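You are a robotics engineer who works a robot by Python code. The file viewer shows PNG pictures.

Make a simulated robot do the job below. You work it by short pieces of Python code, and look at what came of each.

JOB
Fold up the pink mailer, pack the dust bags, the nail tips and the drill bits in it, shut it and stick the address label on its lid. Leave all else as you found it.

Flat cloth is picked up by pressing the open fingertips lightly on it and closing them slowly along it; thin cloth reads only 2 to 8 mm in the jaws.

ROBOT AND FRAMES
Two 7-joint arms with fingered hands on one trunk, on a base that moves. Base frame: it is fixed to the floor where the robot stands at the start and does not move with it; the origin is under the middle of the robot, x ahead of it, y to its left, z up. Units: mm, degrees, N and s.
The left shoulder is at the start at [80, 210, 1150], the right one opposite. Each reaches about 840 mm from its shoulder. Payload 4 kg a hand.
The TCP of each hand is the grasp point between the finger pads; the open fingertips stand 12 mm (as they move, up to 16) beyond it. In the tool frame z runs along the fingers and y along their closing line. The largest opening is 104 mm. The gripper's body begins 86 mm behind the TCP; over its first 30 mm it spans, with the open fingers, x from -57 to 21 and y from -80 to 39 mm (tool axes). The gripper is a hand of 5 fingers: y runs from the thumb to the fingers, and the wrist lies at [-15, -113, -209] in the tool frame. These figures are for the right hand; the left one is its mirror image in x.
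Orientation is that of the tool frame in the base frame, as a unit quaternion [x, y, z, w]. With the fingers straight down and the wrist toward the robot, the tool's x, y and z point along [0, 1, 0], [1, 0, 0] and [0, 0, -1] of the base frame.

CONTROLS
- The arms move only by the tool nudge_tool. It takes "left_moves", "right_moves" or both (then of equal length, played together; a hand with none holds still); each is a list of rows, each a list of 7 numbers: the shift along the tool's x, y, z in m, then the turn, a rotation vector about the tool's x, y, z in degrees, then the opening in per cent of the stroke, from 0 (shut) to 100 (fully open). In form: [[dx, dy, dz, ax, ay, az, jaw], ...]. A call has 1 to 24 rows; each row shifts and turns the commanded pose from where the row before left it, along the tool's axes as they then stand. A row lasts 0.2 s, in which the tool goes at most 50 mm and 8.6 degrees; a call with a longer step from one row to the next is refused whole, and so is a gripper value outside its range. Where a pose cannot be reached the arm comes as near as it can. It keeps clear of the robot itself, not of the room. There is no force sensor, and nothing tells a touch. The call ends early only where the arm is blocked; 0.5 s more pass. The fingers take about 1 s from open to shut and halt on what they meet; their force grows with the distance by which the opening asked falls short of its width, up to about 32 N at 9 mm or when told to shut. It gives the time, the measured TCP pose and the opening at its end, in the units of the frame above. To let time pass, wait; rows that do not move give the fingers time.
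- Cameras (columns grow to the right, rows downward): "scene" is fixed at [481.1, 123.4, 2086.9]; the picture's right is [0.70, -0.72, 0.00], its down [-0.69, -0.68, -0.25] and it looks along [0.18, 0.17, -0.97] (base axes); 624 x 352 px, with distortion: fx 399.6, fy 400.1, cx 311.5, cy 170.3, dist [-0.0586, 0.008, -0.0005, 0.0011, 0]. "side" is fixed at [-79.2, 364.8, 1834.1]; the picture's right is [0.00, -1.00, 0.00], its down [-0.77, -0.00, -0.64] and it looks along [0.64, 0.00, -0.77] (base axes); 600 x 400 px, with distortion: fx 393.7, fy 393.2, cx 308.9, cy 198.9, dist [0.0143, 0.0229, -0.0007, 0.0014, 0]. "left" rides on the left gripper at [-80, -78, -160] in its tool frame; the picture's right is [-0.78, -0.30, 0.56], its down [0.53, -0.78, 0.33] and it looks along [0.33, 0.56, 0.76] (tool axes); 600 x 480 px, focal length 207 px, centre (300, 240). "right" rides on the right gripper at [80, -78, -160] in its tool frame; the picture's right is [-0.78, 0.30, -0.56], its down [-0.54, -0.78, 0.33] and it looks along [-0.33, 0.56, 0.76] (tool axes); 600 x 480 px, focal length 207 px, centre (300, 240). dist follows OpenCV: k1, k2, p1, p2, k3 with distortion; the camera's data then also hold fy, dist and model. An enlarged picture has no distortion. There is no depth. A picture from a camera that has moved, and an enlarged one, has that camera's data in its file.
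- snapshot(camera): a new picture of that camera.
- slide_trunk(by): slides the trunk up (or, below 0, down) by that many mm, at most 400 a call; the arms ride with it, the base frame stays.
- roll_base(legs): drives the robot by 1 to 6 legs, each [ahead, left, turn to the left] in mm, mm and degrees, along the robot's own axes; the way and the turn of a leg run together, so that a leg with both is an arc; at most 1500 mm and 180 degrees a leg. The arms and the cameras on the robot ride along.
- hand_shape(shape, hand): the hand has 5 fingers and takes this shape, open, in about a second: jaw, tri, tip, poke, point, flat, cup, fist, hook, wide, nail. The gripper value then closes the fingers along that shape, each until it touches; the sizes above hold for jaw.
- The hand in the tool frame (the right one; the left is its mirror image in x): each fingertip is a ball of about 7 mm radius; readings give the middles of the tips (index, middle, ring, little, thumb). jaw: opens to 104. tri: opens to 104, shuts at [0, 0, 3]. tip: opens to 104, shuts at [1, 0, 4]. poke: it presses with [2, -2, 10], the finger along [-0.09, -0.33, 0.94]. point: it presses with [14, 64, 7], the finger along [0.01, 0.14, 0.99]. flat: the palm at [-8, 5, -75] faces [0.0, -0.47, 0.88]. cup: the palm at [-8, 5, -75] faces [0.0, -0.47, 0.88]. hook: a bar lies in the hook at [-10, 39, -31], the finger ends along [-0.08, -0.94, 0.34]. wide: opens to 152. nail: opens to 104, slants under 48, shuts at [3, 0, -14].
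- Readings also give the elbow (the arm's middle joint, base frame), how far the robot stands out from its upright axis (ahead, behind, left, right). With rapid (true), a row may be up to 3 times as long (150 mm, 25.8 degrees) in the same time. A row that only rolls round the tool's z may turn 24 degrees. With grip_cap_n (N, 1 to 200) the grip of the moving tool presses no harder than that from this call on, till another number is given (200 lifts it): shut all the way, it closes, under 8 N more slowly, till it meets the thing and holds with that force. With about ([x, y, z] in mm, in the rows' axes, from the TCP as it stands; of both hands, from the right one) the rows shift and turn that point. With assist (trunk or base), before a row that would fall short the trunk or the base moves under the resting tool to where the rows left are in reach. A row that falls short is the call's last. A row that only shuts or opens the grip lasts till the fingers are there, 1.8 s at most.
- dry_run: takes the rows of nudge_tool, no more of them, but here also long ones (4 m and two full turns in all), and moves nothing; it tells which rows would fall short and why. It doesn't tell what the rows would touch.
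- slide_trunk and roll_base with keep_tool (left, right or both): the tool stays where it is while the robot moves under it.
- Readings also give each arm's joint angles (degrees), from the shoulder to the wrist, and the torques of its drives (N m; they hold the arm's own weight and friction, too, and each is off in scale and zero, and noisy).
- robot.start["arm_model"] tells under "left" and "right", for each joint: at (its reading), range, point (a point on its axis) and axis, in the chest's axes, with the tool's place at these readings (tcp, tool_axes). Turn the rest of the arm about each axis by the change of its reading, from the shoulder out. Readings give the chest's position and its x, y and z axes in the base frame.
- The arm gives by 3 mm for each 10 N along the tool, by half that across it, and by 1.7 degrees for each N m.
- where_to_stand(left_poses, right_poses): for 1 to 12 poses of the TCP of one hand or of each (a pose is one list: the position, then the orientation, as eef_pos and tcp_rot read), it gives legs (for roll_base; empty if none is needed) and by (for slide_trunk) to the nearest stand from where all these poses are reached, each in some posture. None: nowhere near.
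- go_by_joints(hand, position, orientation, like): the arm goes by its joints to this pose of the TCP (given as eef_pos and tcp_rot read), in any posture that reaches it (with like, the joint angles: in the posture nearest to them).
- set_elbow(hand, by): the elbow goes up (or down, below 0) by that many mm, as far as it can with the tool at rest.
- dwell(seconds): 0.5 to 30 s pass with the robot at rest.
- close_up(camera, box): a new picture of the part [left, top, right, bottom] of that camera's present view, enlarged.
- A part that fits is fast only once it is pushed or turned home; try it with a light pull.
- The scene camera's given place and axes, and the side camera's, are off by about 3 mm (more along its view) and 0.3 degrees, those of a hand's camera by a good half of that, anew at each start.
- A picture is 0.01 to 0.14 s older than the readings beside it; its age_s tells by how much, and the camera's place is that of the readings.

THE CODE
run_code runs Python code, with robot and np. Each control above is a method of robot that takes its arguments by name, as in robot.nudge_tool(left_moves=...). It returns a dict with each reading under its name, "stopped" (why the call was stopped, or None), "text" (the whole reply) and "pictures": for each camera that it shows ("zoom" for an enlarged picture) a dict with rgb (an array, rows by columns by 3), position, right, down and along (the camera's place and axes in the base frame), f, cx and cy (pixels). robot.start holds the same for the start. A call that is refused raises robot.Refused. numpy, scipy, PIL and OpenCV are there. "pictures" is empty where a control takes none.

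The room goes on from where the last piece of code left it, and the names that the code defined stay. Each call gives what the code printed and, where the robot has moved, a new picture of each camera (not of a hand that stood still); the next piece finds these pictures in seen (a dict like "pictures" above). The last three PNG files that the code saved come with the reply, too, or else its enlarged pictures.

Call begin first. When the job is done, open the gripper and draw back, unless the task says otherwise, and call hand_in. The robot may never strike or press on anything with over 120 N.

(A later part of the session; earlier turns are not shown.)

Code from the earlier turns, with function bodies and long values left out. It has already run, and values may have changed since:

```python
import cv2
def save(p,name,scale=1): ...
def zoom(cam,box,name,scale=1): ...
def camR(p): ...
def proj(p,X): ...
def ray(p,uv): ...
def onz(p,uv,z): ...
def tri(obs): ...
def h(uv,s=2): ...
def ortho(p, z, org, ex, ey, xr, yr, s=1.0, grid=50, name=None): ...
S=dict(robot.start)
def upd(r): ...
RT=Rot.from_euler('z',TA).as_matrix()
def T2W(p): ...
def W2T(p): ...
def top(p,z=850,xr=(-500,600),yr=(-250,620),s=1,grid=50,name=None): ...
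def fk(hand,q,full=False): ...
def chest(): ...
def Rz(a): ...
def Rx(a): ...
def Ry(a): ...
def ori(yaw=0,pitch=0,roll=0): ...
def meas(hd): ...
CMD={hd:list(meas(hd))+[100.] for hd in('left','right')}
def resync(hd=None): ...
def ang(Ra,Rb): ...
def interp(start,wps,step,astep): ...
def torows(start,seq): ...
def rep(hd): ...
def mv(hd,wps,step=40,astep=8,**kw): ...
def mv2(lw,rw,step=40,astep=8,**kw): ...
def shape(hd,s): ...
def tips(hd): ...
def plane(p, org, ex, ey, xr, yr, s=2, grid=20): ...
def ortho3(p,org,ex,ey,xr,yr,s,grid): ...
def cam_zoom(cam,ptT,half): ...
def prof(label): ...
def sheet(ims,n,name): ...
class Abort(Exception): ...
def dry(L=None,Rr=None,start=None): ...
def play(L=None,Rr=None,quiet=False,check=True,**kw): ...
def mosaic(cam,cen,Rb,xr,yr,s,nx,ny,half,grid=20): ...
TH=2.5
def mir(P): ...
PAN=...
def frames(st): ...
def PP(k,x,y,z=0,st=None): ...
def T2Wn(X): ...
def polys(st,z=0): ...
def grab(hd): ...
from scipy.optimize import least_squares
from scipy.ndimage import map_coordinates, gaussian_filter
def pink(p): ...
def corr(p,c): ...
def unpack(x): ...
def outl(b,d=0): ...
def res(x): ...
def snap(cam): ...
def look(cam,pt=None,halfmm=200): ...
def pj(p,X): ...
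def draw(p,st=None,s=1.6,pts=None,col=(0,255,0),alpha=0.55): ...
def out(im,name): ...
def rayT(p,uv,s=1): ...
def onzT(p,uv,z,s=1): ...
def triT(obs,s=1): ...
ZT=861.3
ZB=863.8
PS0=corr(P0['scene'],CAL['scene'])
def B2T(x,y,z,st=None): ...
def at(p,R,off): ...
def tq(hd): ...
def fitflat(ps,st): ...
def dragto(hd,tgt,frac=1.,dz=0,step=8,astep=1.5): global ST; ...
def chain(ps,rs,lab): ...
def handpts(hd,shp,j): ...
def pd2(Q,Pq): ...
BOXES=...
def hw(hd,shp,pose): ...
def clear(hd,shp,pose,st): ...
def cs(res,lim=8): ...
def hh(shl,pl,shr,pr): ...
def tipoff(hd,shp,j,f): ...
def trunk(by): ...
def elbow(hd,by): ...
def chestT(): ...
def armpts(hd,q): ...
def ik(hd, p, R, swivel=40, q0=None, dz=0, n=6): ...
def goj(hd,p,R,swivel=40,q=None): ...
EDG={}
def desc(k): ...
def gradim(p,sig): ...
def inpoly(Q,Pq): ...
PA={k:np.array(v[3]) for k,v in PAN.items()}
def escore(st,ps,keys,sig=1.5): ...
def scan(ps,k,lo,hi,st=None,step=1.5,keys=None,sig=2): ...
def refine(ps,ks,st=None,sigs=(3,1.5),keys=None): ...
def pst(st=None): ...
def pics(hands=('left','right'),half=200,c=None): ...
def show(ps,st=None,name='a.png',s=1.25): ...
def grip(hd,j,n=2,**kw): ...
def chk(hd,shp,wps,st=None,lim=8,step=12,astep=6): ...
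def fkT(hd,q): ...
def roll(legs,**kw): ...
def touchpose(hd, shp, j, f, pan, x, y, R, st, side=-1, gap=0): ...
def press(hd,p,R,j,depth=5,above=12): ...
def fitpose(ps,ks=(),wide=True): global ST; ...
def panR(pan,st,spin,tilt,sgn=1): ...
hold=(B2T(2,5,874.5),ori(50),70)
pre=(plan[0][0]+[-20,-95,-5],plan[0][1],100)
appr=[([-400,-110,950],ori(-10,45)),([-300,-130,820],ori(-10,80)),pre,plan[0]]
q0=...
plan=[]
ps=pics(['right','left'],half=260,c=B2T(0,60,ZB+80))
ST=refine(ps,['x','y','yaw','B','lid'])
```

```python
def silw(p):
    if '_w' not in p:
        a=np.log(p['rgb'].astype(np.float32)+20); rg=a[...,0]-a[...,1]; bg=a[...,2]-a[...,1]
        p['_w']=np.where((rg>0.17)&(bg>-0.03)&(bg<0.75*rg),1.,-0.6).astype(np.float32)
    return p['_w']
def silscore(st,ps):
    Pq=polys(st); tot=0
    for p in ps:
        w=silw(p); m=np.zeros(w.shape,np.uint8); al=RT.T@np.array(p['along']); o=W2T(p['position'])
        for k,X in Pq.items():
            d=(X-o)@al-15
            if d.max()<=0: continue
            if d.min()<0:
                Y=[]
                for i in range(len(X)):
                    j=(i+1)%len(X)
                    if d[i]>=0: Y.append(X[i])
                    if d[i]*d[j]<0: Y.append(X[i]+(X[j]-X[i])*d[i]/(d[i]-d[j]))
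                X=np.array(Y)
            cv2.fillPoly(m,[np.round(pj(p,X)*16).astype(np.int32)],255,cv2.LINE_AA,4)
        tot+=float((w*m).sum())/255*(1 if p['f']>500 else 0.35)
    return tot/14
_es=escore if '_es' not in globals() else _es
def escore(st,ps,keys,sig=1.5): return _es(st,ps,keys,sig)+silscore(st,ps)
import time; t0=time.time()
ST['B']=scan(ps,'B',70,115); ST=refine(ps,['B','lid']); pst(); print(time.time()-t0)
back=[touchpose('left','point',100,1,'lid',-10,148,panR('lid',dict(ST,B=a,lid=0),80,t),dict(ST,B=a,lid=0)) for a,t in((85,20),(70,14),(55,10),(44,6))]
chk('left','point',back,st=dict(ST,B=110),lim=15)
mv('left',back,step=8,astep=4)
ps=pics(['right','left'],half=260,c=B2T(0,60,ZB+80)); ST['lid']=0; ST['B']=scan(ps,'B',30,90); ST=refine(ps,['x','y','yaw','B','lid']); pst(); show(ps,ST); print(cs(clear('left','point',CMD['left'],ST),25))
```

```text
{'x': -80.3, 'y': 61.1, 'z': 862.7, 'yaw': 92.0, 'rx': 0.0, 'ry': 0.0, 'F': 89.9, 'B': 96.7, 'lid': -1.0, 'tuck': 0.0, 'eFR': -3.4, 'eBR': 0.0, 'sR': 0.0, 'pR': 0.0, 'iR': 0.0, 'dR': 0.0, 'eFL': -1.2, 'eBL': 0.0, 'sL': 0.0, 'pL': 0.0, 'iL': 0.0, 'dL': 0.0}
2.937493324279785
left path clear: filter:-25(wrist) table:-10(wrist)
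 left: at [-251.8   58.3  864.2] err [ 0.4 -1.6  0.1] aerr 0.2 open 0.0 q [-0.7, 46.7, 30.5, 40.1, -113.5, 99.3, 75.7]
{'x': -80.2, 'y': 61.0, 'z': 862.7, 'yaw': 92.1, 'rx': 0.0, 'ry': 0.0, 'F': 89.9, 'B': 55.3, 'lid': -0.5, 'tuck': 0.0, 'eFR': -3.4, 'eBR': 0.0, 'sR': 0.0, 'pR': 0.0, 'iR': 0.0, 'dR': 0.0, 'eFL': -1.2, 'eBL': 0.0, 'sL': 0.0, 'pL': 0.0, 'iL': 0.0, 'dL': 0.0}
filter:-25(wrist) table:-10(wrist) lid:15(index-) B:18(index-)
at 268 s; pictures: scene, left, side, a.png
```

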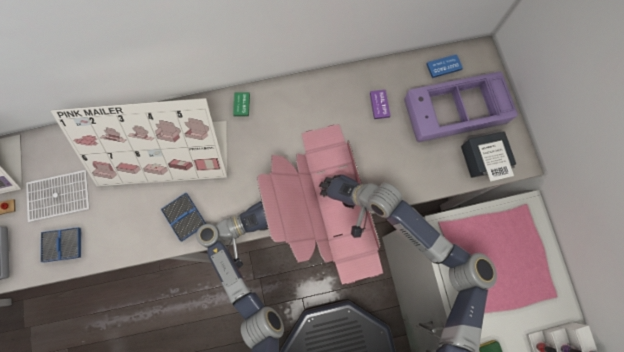

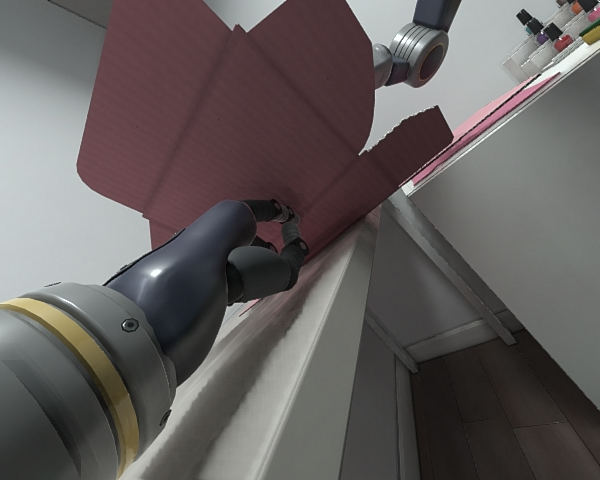

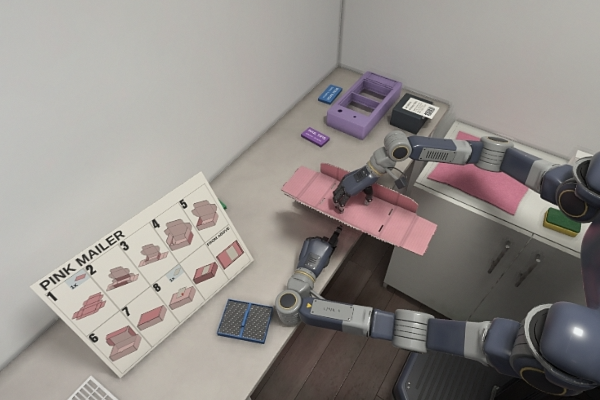

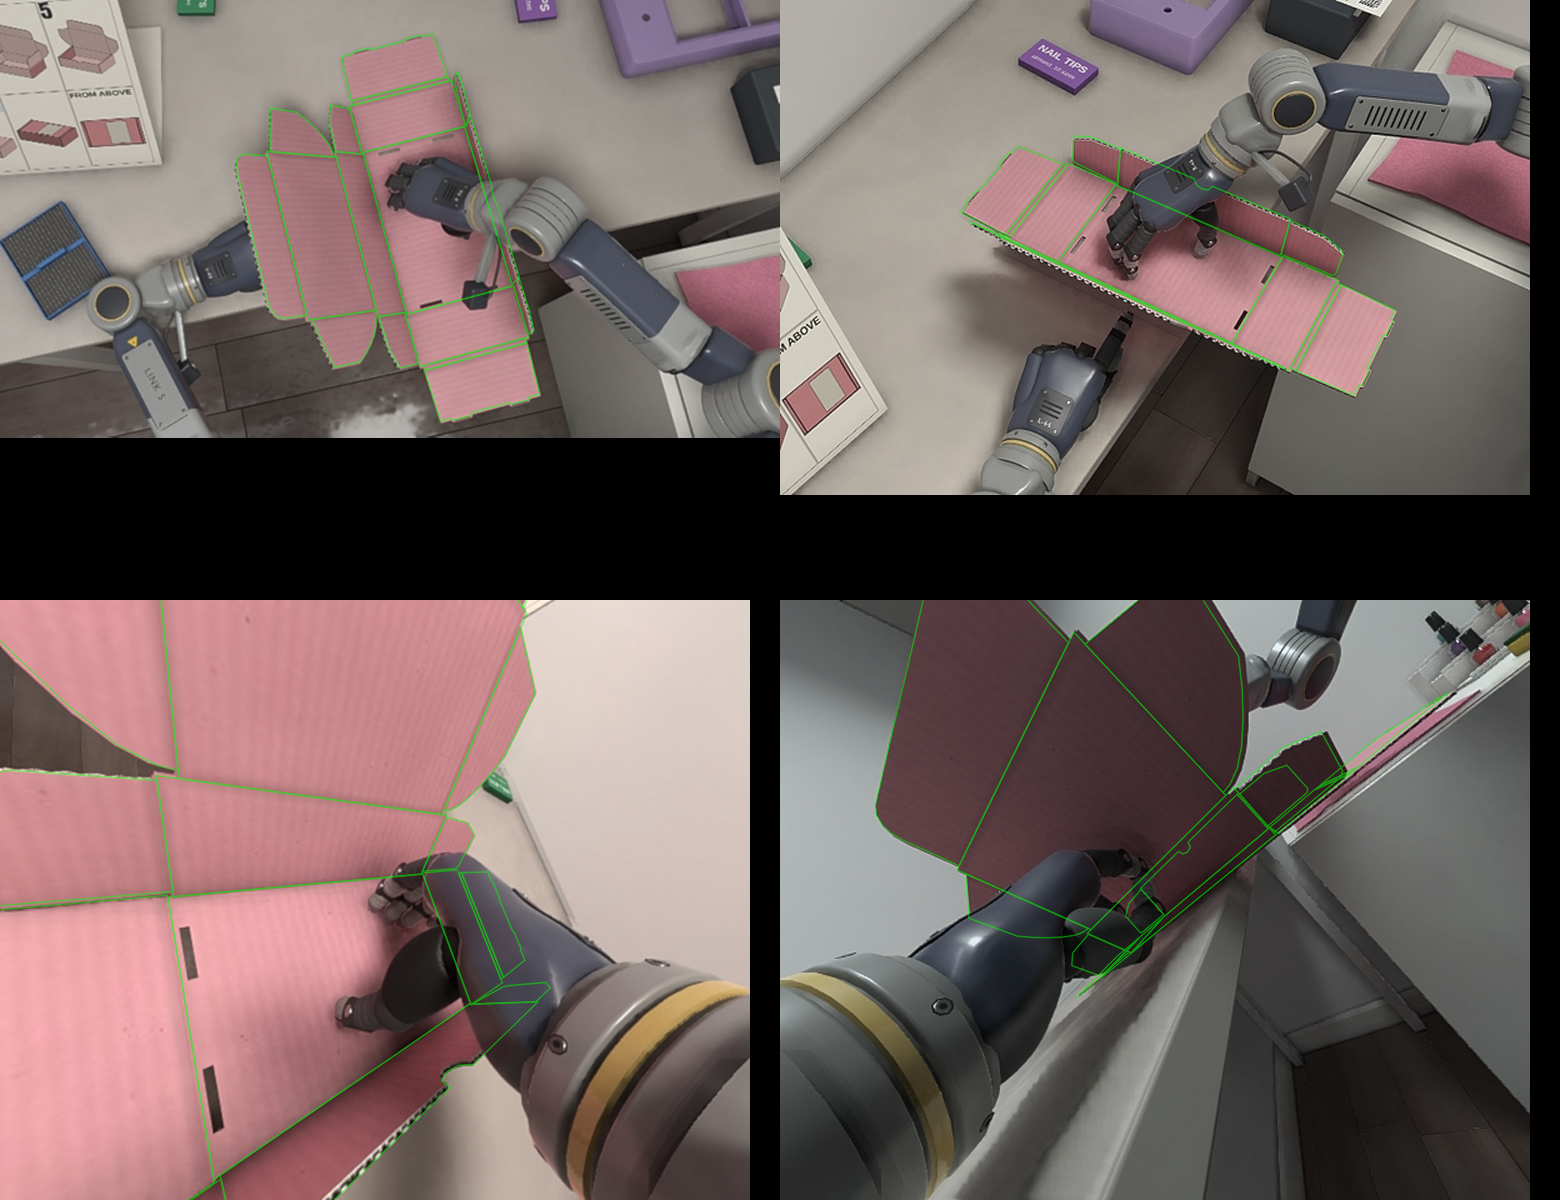

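```python
def chk(hd,shp,wps,st=None,lim=8,step=12,astep=6,gate=True,allow=()):
    best={}
    for pose in interp(CMD[hd],wps,step,astep)[1:] or interp(CMD[hd],wps,step,astep):
        for k,v in clear(hd,shp,pose,st or ST).items():
            if k not in best or v[0]<best[k][0]: best[k]=v
    print(hd,'path clear:',cs(best,lim))
    bad=[k for k in BOXES if best[k][0]<(-4 if k=='table' else 0) and k not in allow]
    if gate and bad: raise Abort('would hit '+str(bad))
    return best
st=dict(ST,B=53,lid=0); w=touchpose('left','point',100,1,'lid',-10,148,panR('lid',st,80,4),st,gap=3)
print(cs(clear('left','point',w,ST),20)); mv('left',[w],step=10)
sheet([top(PS0,ZT,(-700,-400),(-20,250),2,50),top(snap('scene'),ZT,(-700,-400),(-20,250),2,50)],2,'a.png')
for pit in(4,15,25,35):
    R=ori(ST['yaw'],pit); pose=(B2T(-10,-69,875.5+6*np.sin(np.radians(pit))),R,12)
    print(pit,[cs(clear('right','jaw',pose,dict(ST,B=a,lid=0)),10) for a in(125,140)])
```

```text
lid:6(index-) B:12(index-)
 left: at [-253.5   57.5  882. ] err [ 1.  -1.6  2. ] aerr 0.4 open 0.0 q [-1.9, 47.0, 25.4, 50.9, -119.4, 99.1, 84.6]
4 ['base:2(index+) table:3(thumb) F:4(thumb-)', 'tuck:-15(wrist+) lid:-12(palm-) base:2(index+) table:3(thumb) F:4(thumb-)']
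15 ['table:2(thumb) F:3(thumb-) base:5(index+)', 'lid:-10(middle-) table:2(thumb) F:3(thumb-) base:5(index+) tuck:6(palm+)']
25 ['F:-3(little+) table:1(thumb) base:4(thumb+)', 'F:-3(little+) lid:-3(middle+) table:1(thumb) base:4(thumb+)']
35 ['F:-8(little-) table:0(thumb) base:3(thumb+)', 'F:-8(little-) table:0(thumb) base:3(thumb+) lid:7(middle+)']
at 269 s; pictures: scene, left, side, a.png
```

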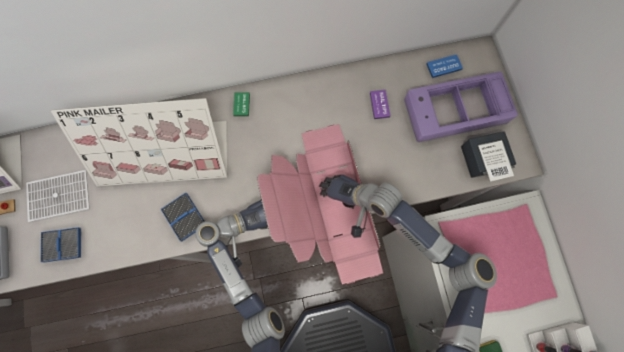

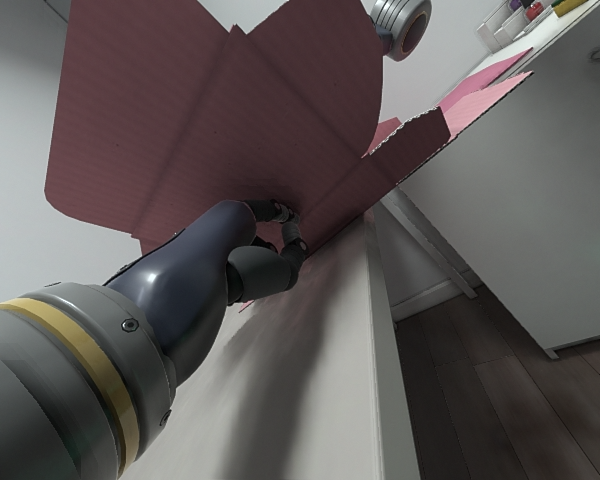

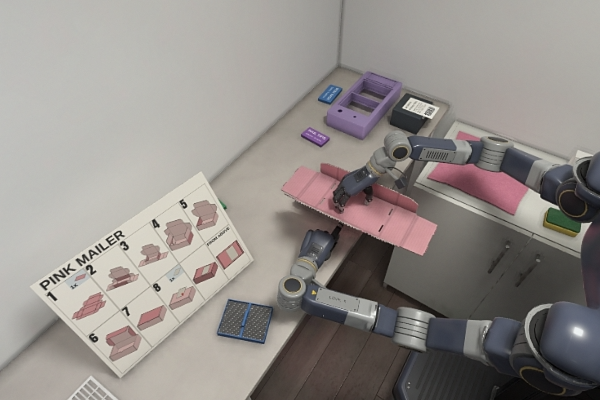

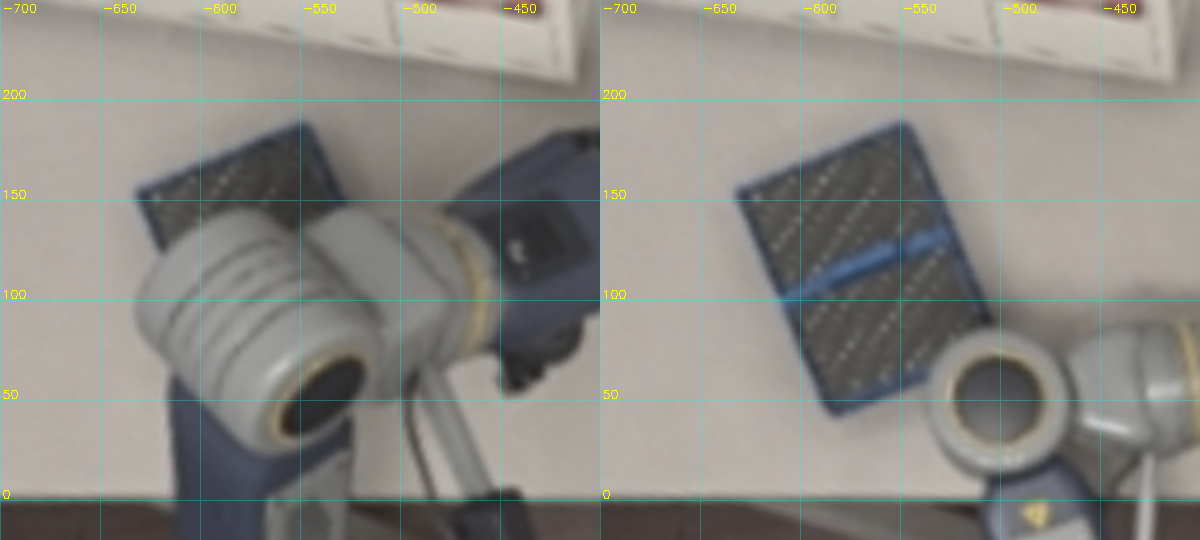

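```python
mv('right',[(CMD['right'][0]+[0,0,100],),(CMD['right'][0]+[150,0,130],ori(80,0))],step=30)
shape('right','point')
ps=pics(['right','left'],half=260,c=B2T(0,60,ZB+80)); ST=refine(ps,['x','y','yaw','B','F']); pst()
R=ori(ST['yaw'],1); off=np.array([14,62.5,0])
blk=(at(B2T(-10,-69-9.5,ZT+9.5),R,off),R,100)
w=[(blk[0]+[25,0,50],R),(blk[0]+[12,0,3],R)]
chk('right','point',w); mv('right',w,step=20); mv('right',[blk],step=4); print(tips('right')[0],B2T(-10,-69-9.5,ZT+9.5))
plan=[]
for a,y_,tilt in[(55,156,6),(70,155,14),(85,153,20),(100,151,28),(115,149,38),(128,148,48),(140,148,58)]:
    st=dict(ST,B=a,lid=0); pose=touchpose('left','point',100,1,'lid',-10,y_,panR('lid',st,80,tilt),st); plan.append(pose)
    print(a,cs(clear('left','point',pose,st),12),'|',cs(clear('right','point',blk,st),25))
print(dry(L=interp(CMD['left'],plan,30,8)))
```

```text
right: at [  60.    62.3 1000.2] err [-0.  -0.1  1.7] aerr 0.1 open 73.4 q [35.8, 84.1, -56.0, 46.9, 97.0, -97.0, -67.0]
right point [[14.8, 62.8, -1.4], [-10.6, -8.0, -53.0], [-24.7, -10.7, -60.0], [-38.1, -12.0, -63.1], [17.7, 33.3, -26.7]]
{'x': -77.8, 'y': 57.4, 'z': 862.7, 'yaw': 92.0, 'rx': 0.0, 'ry': 0.0, 'F': 96.3, 'B': 54.5, 'lid': -0.5, 'tuck': 0.0, 'eFR': -3.4, 'eBR': 0.0, 'sR': 0.0, 'pR': 0.0, 'iR': 0.0, 'dR': 0.0, 'eFL': -1.2, 'eBL': 0.0, 'sL': 0.0, 'pL': 0.0, 'iL': 0.0, 'dL': 0.0}
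right path clear: table:6(index)
 right: at [ 72.2  66.8 874.3] err [-2.7  0.4  1.6] aerr 0.5 open 95.8 q [31.2, 75.5, -59.3, 32.6, 94.8, -95.2, -92.2]
 right: at [ 61.4  65.1 871.7] err [-1.6 -1.2  2. ] aerr 0.5 open 95.8 q [30.9, 74.6, -59.2, 34.4, 94.4, -94.3, -90.6]
[ -1.1  49.3 872.6] [  1.   50.1 870.8]
55 lid:0(index-) | F:2(index-) table:2(index) base:5(index+)
70 lid:0(index-) | F:2(index-) table:2(index) base:5(index+)
85 lid:-0(index-) | F:2(index-) table:2(index) base:5(index+)
100 lid:0(index-) B:12(index-) | F:2(index-) table:2(index) base:5(index+)
115 lid:0(index-) B:10(index-) | F:2(index-) table:2(index) base:5(index+)
128 lid:0(index-) B:9(index-) | F:2(index-) table:2(index) base:5(index+)
140 lid:0(index-) B:9(index-) | F:2(index-) table:2(index) base:5(index+)
[]
at 277 s; pictures: scene, right, side, 464_zoom.png, 465_zoom.png
```

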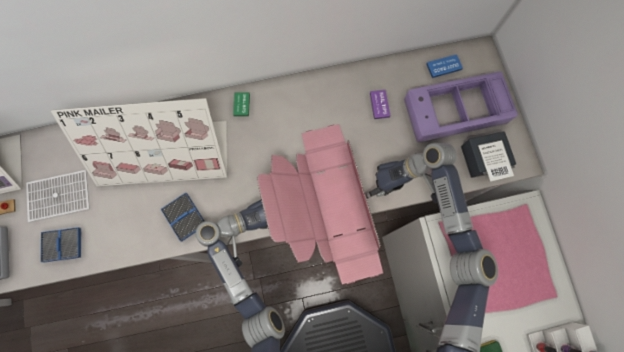

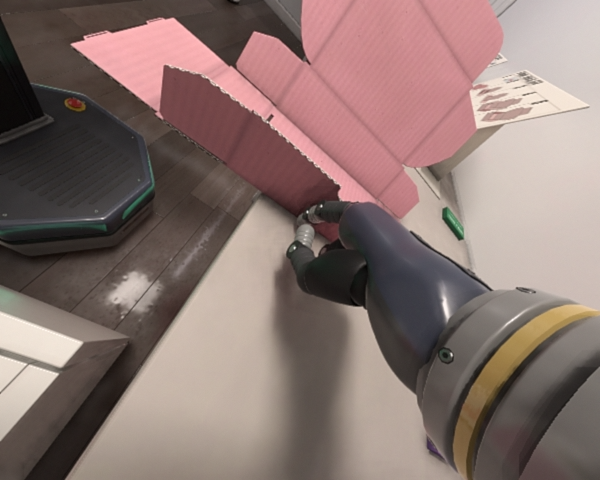

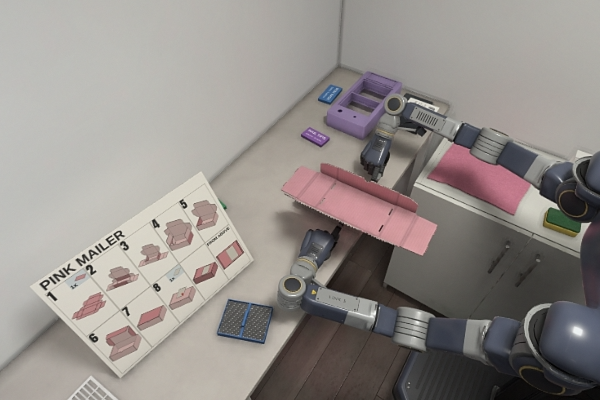

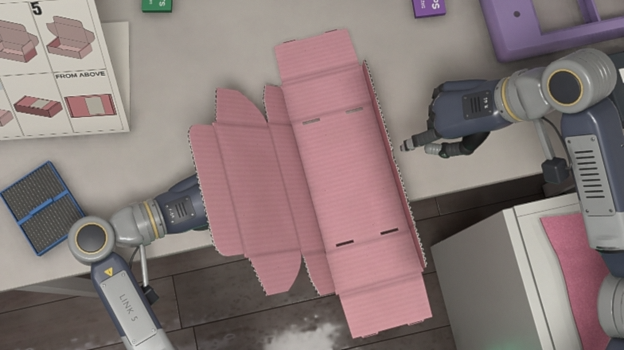

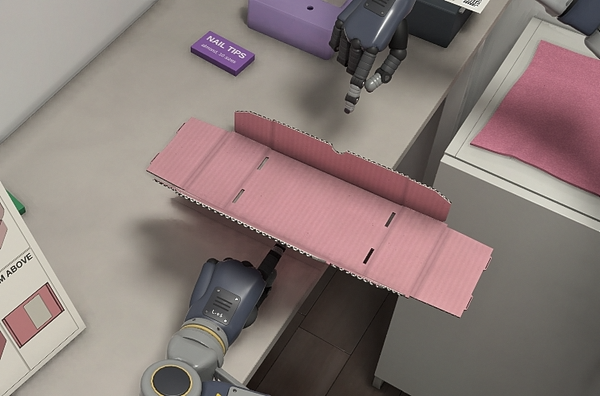

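```python
chk('left','point',plan[:5],st=dict(ST,B=150))
mv('left',plan[:5],step=7,astep=4)
ps=pics(['right'],half=260,c=B2T(0,0,ZB+80)); ST['B']=scan(ps,'B',90,125); ST=refine(ps,['x','y','yaw','B','lid']); pst(); show(ps,ST)
```

```text
left path clear: 
 left: at [-179.1   63.3  928.4] err [ 1.3 -1.   1.1] aerr 0.3 open 95.9 q [-9.8, 59.8, 7.3, 53.9, -136.6, 98.7, 101.0]
{'x': -76.1, 'y': 56.2, 'z': 862.7, 'yaw': 93.4, 'rx': 0.0, 'ry': 0.0, 'F': 96.3, 'B': 114.4, 'lid': 1.3, 'tuck': 0.0, 'eFR': -3.4, 'eBR': 0.0, 'sR': 0.0, 'pR': 0.0, 'iR': 0.0, 'dR': 0.0, 'eFL': -1.2, 'eBL': 0.0, 'sL': 0.0, 'pL': 0.0, 'iL': 0.0, 'dL': 0.0}
at 281 s; pictures: scene, left, side, a.png
```

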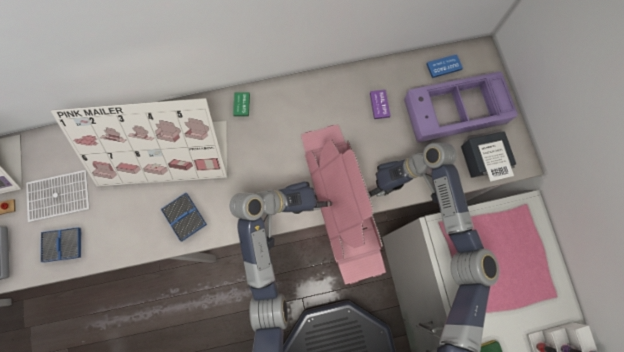

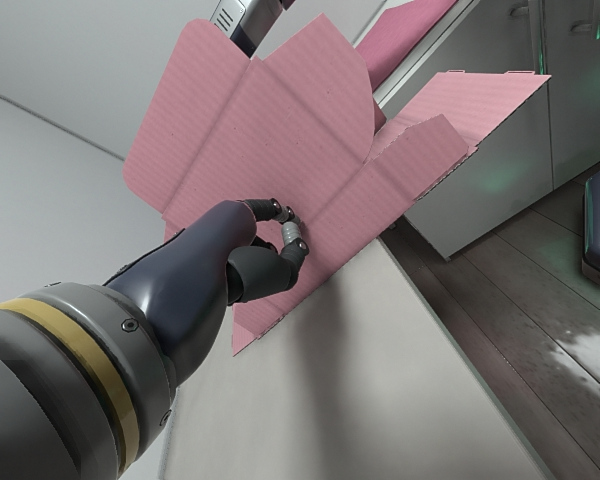

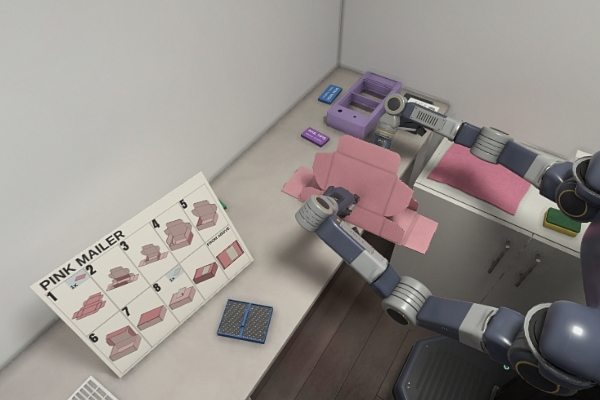

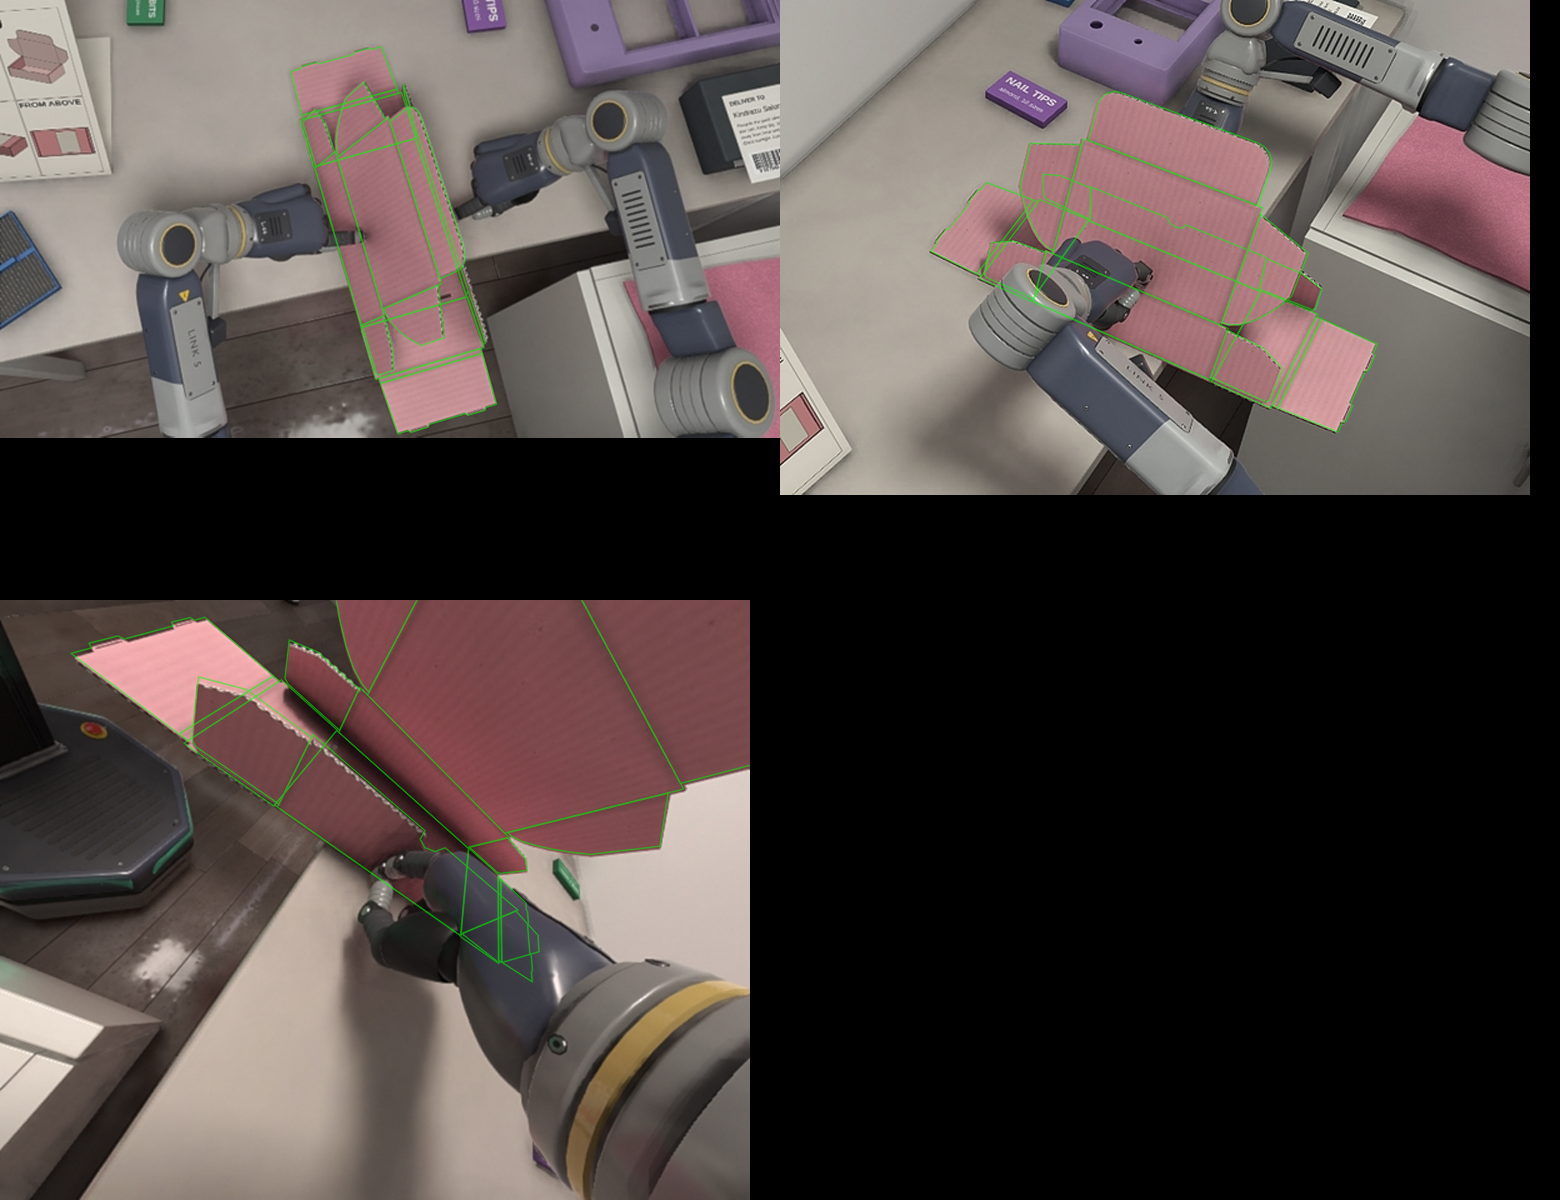

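```python
def Bpose(a,y_,tilt,gap=0):
    st=dict(ST,B=a,lid=0); return touchpose('left','point',100,1,'lid',-10,y_,panR('lid',st,80,tilt),st,gap=gap)
mv('left',[Bpose(128,148,48),Bpose(139,148,57)],step=6,astep=4)
ps=pics(['right'],half=260,c=B2T(0,0,ZB+80)); ST['B']=scan(ps,'B',120,155); ST=refine(ps,['x','y','yaw','B','lid']); pst()
mv('left',[Bpose(128,148,48),Bpose(115,149,38),Bpose(100,151,28),Bpose(85,153,20),Bpose(72,153,14)],step=7,astep=4)
ps=pics(['right','left'],half=260,c=B2T(0,0,ZB+80)); ST['B']=scan(ps,'B',70,110); ST=refine(ps,['x','y','yaw','B','lid','F']); pst(); show(ps,ST)
```

```text
left: at [-150.8   63.7  916.5] err [ 0.2 -1.   2.4] aerr 0.3 open 95.9 q [-12.7, 63.2, 3.8, 46.9, -139.2, 96.0, 102.7]
{'x': -74.7, 'y': 55.4, 'z': 862.7, 'yaw': 94.6, 'rx': 0.0, 'ry': 0.0, 'F': 96.3, 'B': 140.7, 'lid': 0.9, 'tuck': 0.0, 'eFR': -3.4, 'eBR': 0.0, 'sR': 0.0, 'pR': 0.0, 'iR': 0.0, 'dR': 0.0, 'eFL': -1.2, 'eBL': 0.0, 'sL': 0.0, 'pL': 0.0, 'iL': 0.0, 'dL': 0.0}
 left: at [-231.2   49.4  909.5] err [0.2 0.2 0.1] aerr 0.3 open 95.9 q [-4.1, 45.5, 16.7, 64.2, -121.9, 96.8, 96.4]
{'x': -76.6, 'y': 56.6, 'z': 862.7, 'yaw': 95.3, 'rx': 0.0, 'ry': 0.0, 'F': 97.7, 'B': 86.4, 'lid': 9.4, 'tuck': 0.0, 'eFR': -3.4, 'eBR': 0.0, 'sR': 0.0, 'pR': 0.0, 'iR': 0.0, 'dR': 0.0, 'eFL': -1.2, 'eBL': 0.0, 'sL': 0.0, 'pL': 0.0, 'iL': 0.0, 'dL': 0.0}
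at 286 s; pictures: scene, right, left, side, a.png
```

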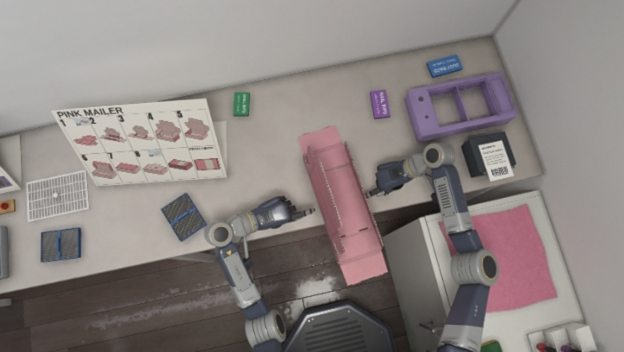

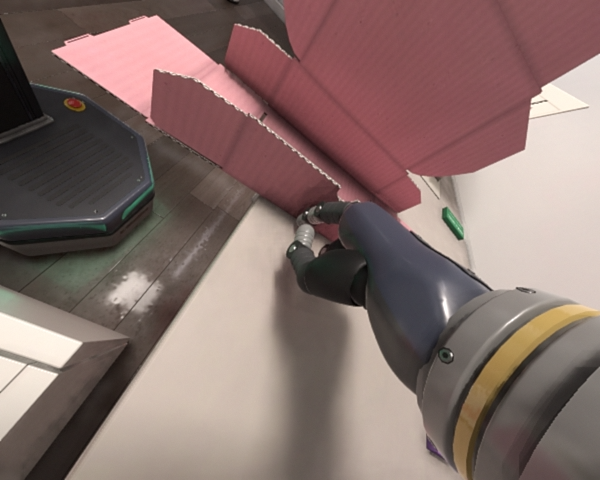

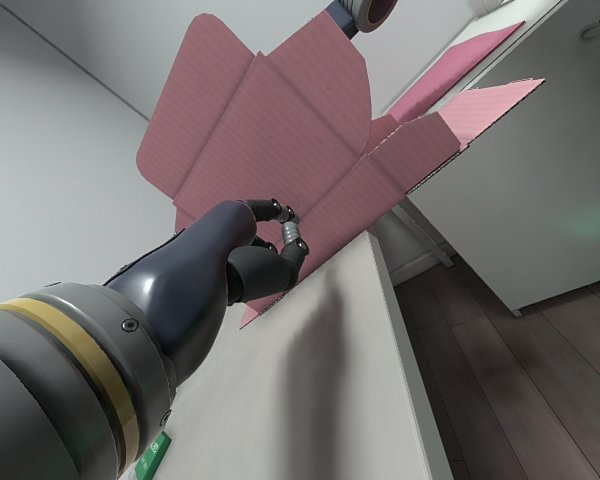

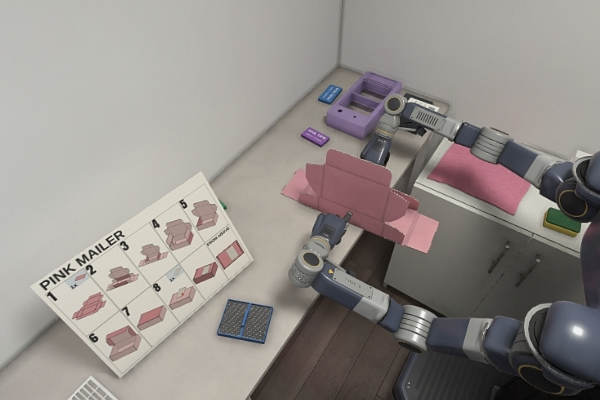

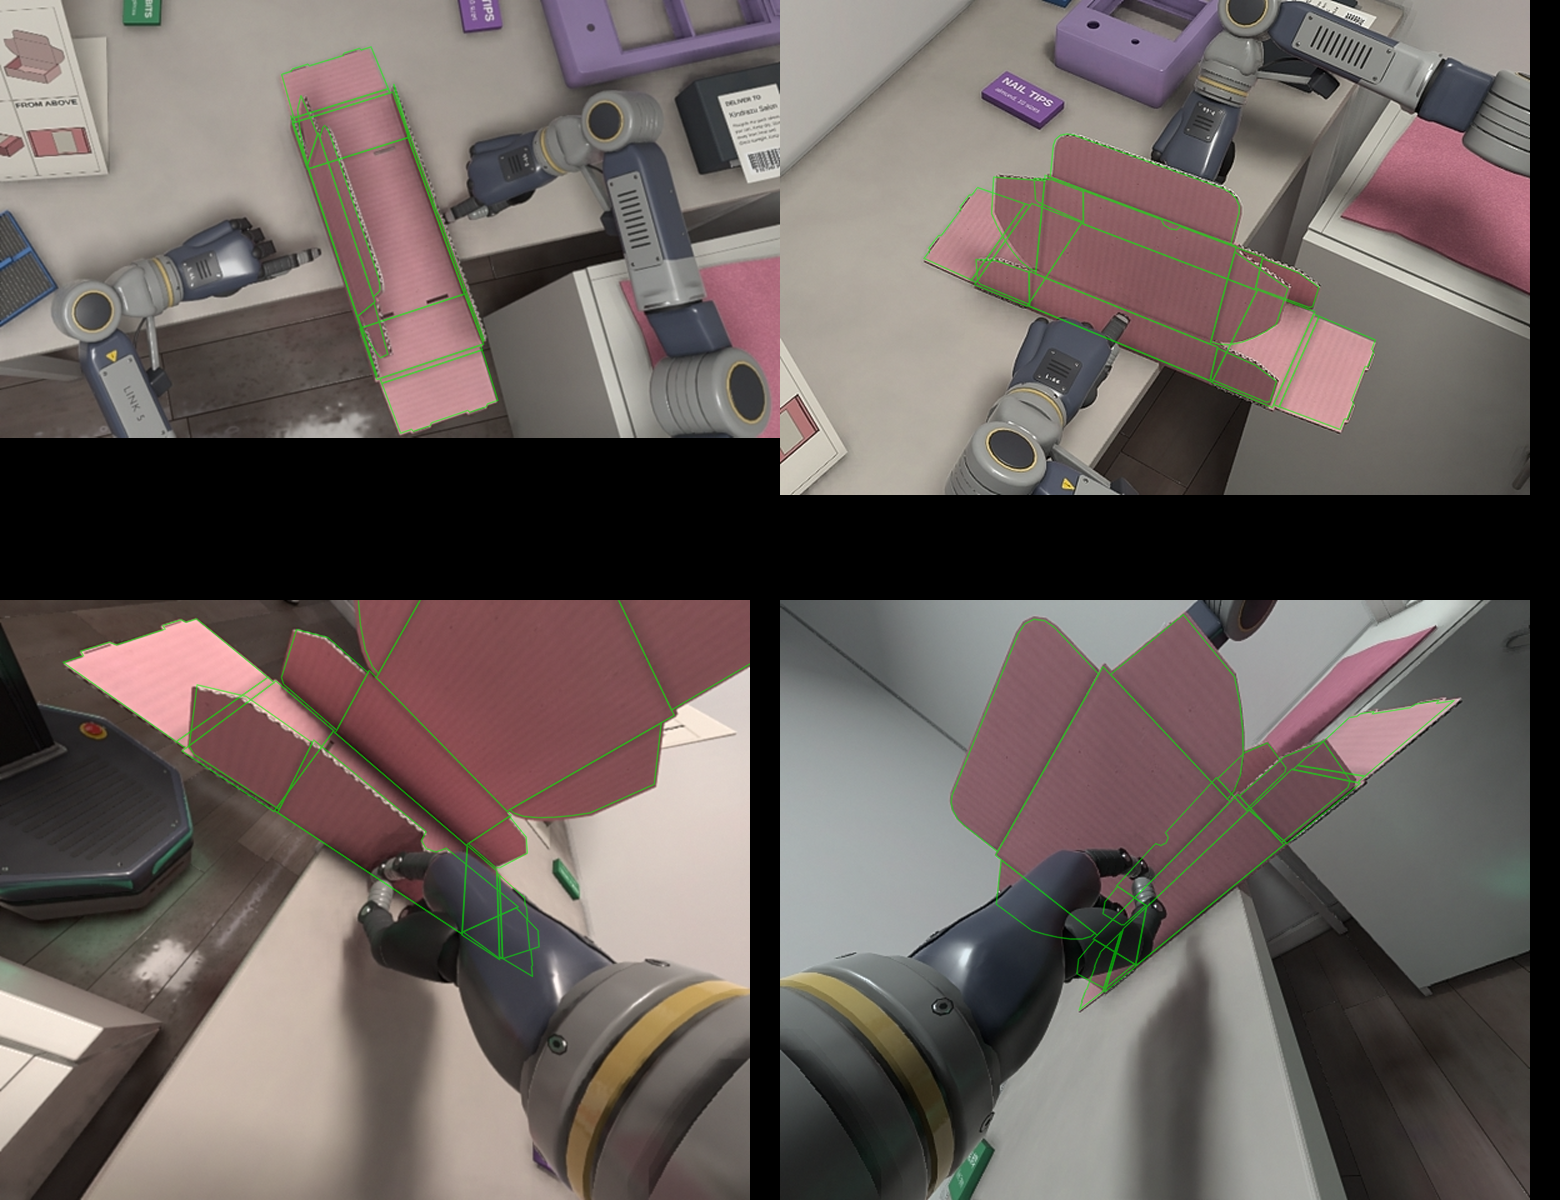

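```python
ps2=[look('scene',B2T(-130,30,ZB+40),70),look('side',B2T(-130,30,ZB+40),70),look('right',B2T(-130,30,ZB+40),90),look('left',B2T(-130,30,ZB+40),90)]
for B0,l0 in((86.4,9.4),(90,4),(93,0)):
    s=refine(ps+ps2,['B','lid','eBL','eBR'],dict(ST,B=B0,lid=l0),sigs=(1.5,)); print([round(s[k],1) for k in('B','lid','eBL','eBR')],escore(s,ps+ps2,list(PAN)))
show(ps2,s)
```

```text
[86.4, 9.5, 1.6, -1.0] 52427.713077820954
[87.9, 7.4, 6.0, -4.8] 52419.15461418934
[91.5, 1.9, 0.7, -6.4] 52371.53010704501
at 286 s; pictures: a.png
```

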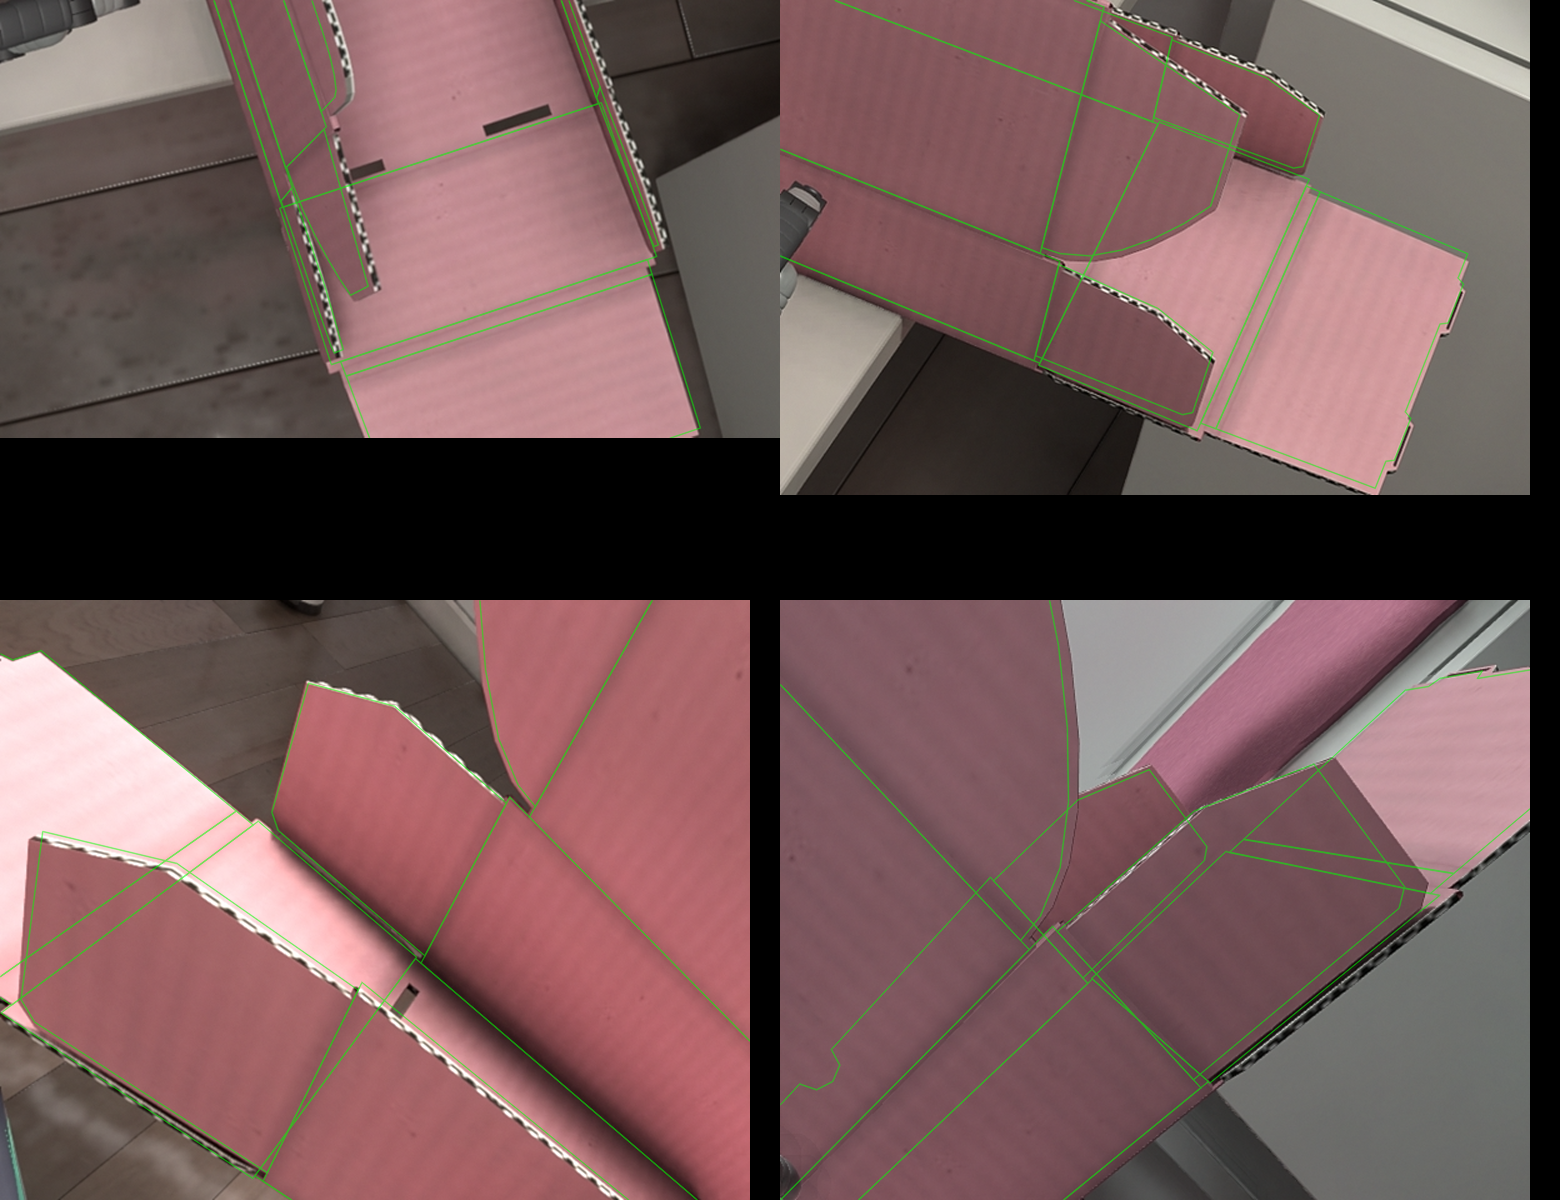

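```python
FE={}
allp=[(k,v) for k,v in PA.items()]
for k,Pq in PA.items():
    area=np.sum(Pq[:,0]*np.roll(Pq[:,1],-1)-np.roll(Pq[:,0],-1)*Pq[:,1]); E=EDG[k]; n=np.c_[E[:,3],-E[:,2]]*np.sign(area)
    nb=[c for c,v in PAN.items() if v[0]==k]+([PAN[k][0]] if PAN[k][0] else [])
    free=np.ones(len(E),bool)
    for c in nb: free&=~inpoly(E[:,:2]+n*0.8,PA[c])
    FE[k]=np.c_[E[:,:2],n,free]
def logim(p):
    if '_l' not in p: p['_l']=np.log(gaussian_filter(p['rgb'].astype(np.float32),(0.7,0.7,0))+15)
    return p['_l']
def fit(ps,ks,st=None,rngs=(9,6,4,3),prior=None,verbose=True,hands=True):
    st=dict(st or ST); sca=np.array([{'x':5,'y':5,'z':2,'yaw':2,'rx':2,'ry':2}.get(k,8.) for k in ks]); 
    for rng in rngs:
        Fm=frames(st); obs=[]
        for p in ps:
            o=W2T(p['position']); L=logim(p); H,Wd=L.shape[:2]
            for k in PAN:
                R,t=Fm[k]; sd=np.sign((R.T@(o-t))[2]); E=FE[k]
                kids=[c for c,v in PAN.items() if v[0]==k]
                Q=np.c_[E[:,:2],np.full(len(E),sd*TH/2)]; X=Q@R.T+t; N=E[:,2:4]@R[:,:2].T; Tn=np.cross(N,R[:,2])
                dv=X-o; dist=np.linalg.norm(dv,axis=1); vis=(((T2Wn(X)-p['position'])@np.array(p['along']))>25)&(abs(dv@R[:,2])/dist>0.15)
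                if not vis.any(): continue
                Xi=X-N*2; Xo=X+N*2.5+R[:,2]*0; crease=E[:,4]==0
                if crease.any():
                    # keep a crease only where it is an outline: the neighbour shows its other face
                    keep=np.zeros(len(E),bool)
                    for c in kids+([PAN[k][0]] if PAN[k][0] else []):
                        m=inpoly(E[:,:2]+E[:,2:4]*0.8,PA[c]); keep|=m&(np.sign((Fm[c][0].T@(o-Fm[c][1]))[2])!=sd)
                    vis&=(~crease)|keep
                for c in PAN:
                    if c==k: continue
                    Rc,tc=Fm[c]; ol=Rc.T@(o-tc)
                    for Y in(Xi,X-N*rng):
                        Qc=(Y-tc)@Rc; m=(Qc[:,2]*ol[2]<0)&(abs(Qc[:,2])>1.5)&vis
                        if m.any():
                            s_=Qc[m,2]/(Qc[m,2]-ol[2]); I=Qc[m,:2]+(ol[:2]-Qc[m,:2])*s_[:,None]; vis[np.where(m)[0][inpoly(I,PA[c])]]=False
                if not vis.any(): continue
                X,N,Tn,Q,dist=X[vis],N[vis],Tn[vis],Q[vis],dist[vis]; uv=pj(p,X); tt=pj(p,X+Tn)-uv; tt/=np.linalg.norm(tt,axis=1)[:,None]; n=tt[:,::-1]*[1,-1]
                n*=np.sign(((pj(p,X+N)-uv)*n).sum(1))[:,None]; sc=p['f']/dist
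                rr=np.maximum(rng*sc,3)[:,None]*np.linspace(-1,1,33)[None]; g=uv[:,None]+rr[...,None]*n[:,None]
                val=np.stack([map_coordinates(L[...,c],[g[...,1],g[...,0]],order=1,mode='nearest') for c in range(3)],-1)
                ref=val[:,:2].mean(1); ok=(g[...,0].min(1)>0)&(g[...,0].max(1)<Wd-1)&(g[...,1].min(1)>0)&(g[...,1].max(1)<H-1)
                rg=ref[:,0]-ref[:,1]; ok&=(rg>0.15)&(ref[:,2]-ref[:,1]>-0.04)
                d=val-ref[:,None]; D=np.hypot(d.mean(2),2*(d[...,0]-d[...,1])); mx=D.max(1); ok&=mx>0.14
                thr=np.minimum(mx*0.5,0.2); i=(D>thr[:,None]).argmax(1); ok&=i>2; ar=np.arange(len(i))
                fr=(thr-D[ar,i-1])/(D[ar,i]-D[ar,i-1]+1e-9); off=rr[ar,i-1]+fr*(rr[:,1]-rr[:,0])
                if ok.any(): obs.append((p,k,Q[ok],(uv+off[:,None]*n)[ok],n[ok],sc[ok]))
        v0=np.array([st[k] for k in ks],float)
        def res(v):
            Fm=frames(dict(st,**dict(zip(ks,v0+v*sca))))
            return np.concatenate([((pj(p,Q@Fm[k][0].T+Fm[k][1])-tg)*n).sum(1)/sc for p,k,Q,tg,n,sc in obs]+[v*0.8])
        r=least_squares(res,np.zeros(len(ks)),loss='cauchy',f_scale=max(0.8,rng/4),max_nfev=8,diff_step=None,x_scale=1.)
        st.update(dict(zip(ks,[float(x) for x in v0+r.x*sca])))
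    if verbose: print({k:round(st[k],1) for k in ks},'n',len(r.fun),'med',np.median(abs(r.fun)).round(2))
    return st
t0=time.time()
s=fit(ps+ps2,['x','y','yaw','F','B','lid','tuck','eFL','eFR','eBL','eBR','sL','dL','dR'],dict(ST,B=90,lid=4)); print(time.time()-t0); show(ps2,s)
```

```text
{'x': -79.0, 'y': 54.9, 'yaw': 95.5, 'F': 91.9, 'B': 92.3, 'lid': 2.7, 'tuck': -0.8, 'eFL': 0.2, 'eFR': -3.4, 'eBL': -2.6, 'eBR': -2.1, 'sL': -1.4, 'dL': -0.1, 'dR': 1.2} n 1649 med 0.55
4.963482856750488
at 286 s; pictures: a.png
```

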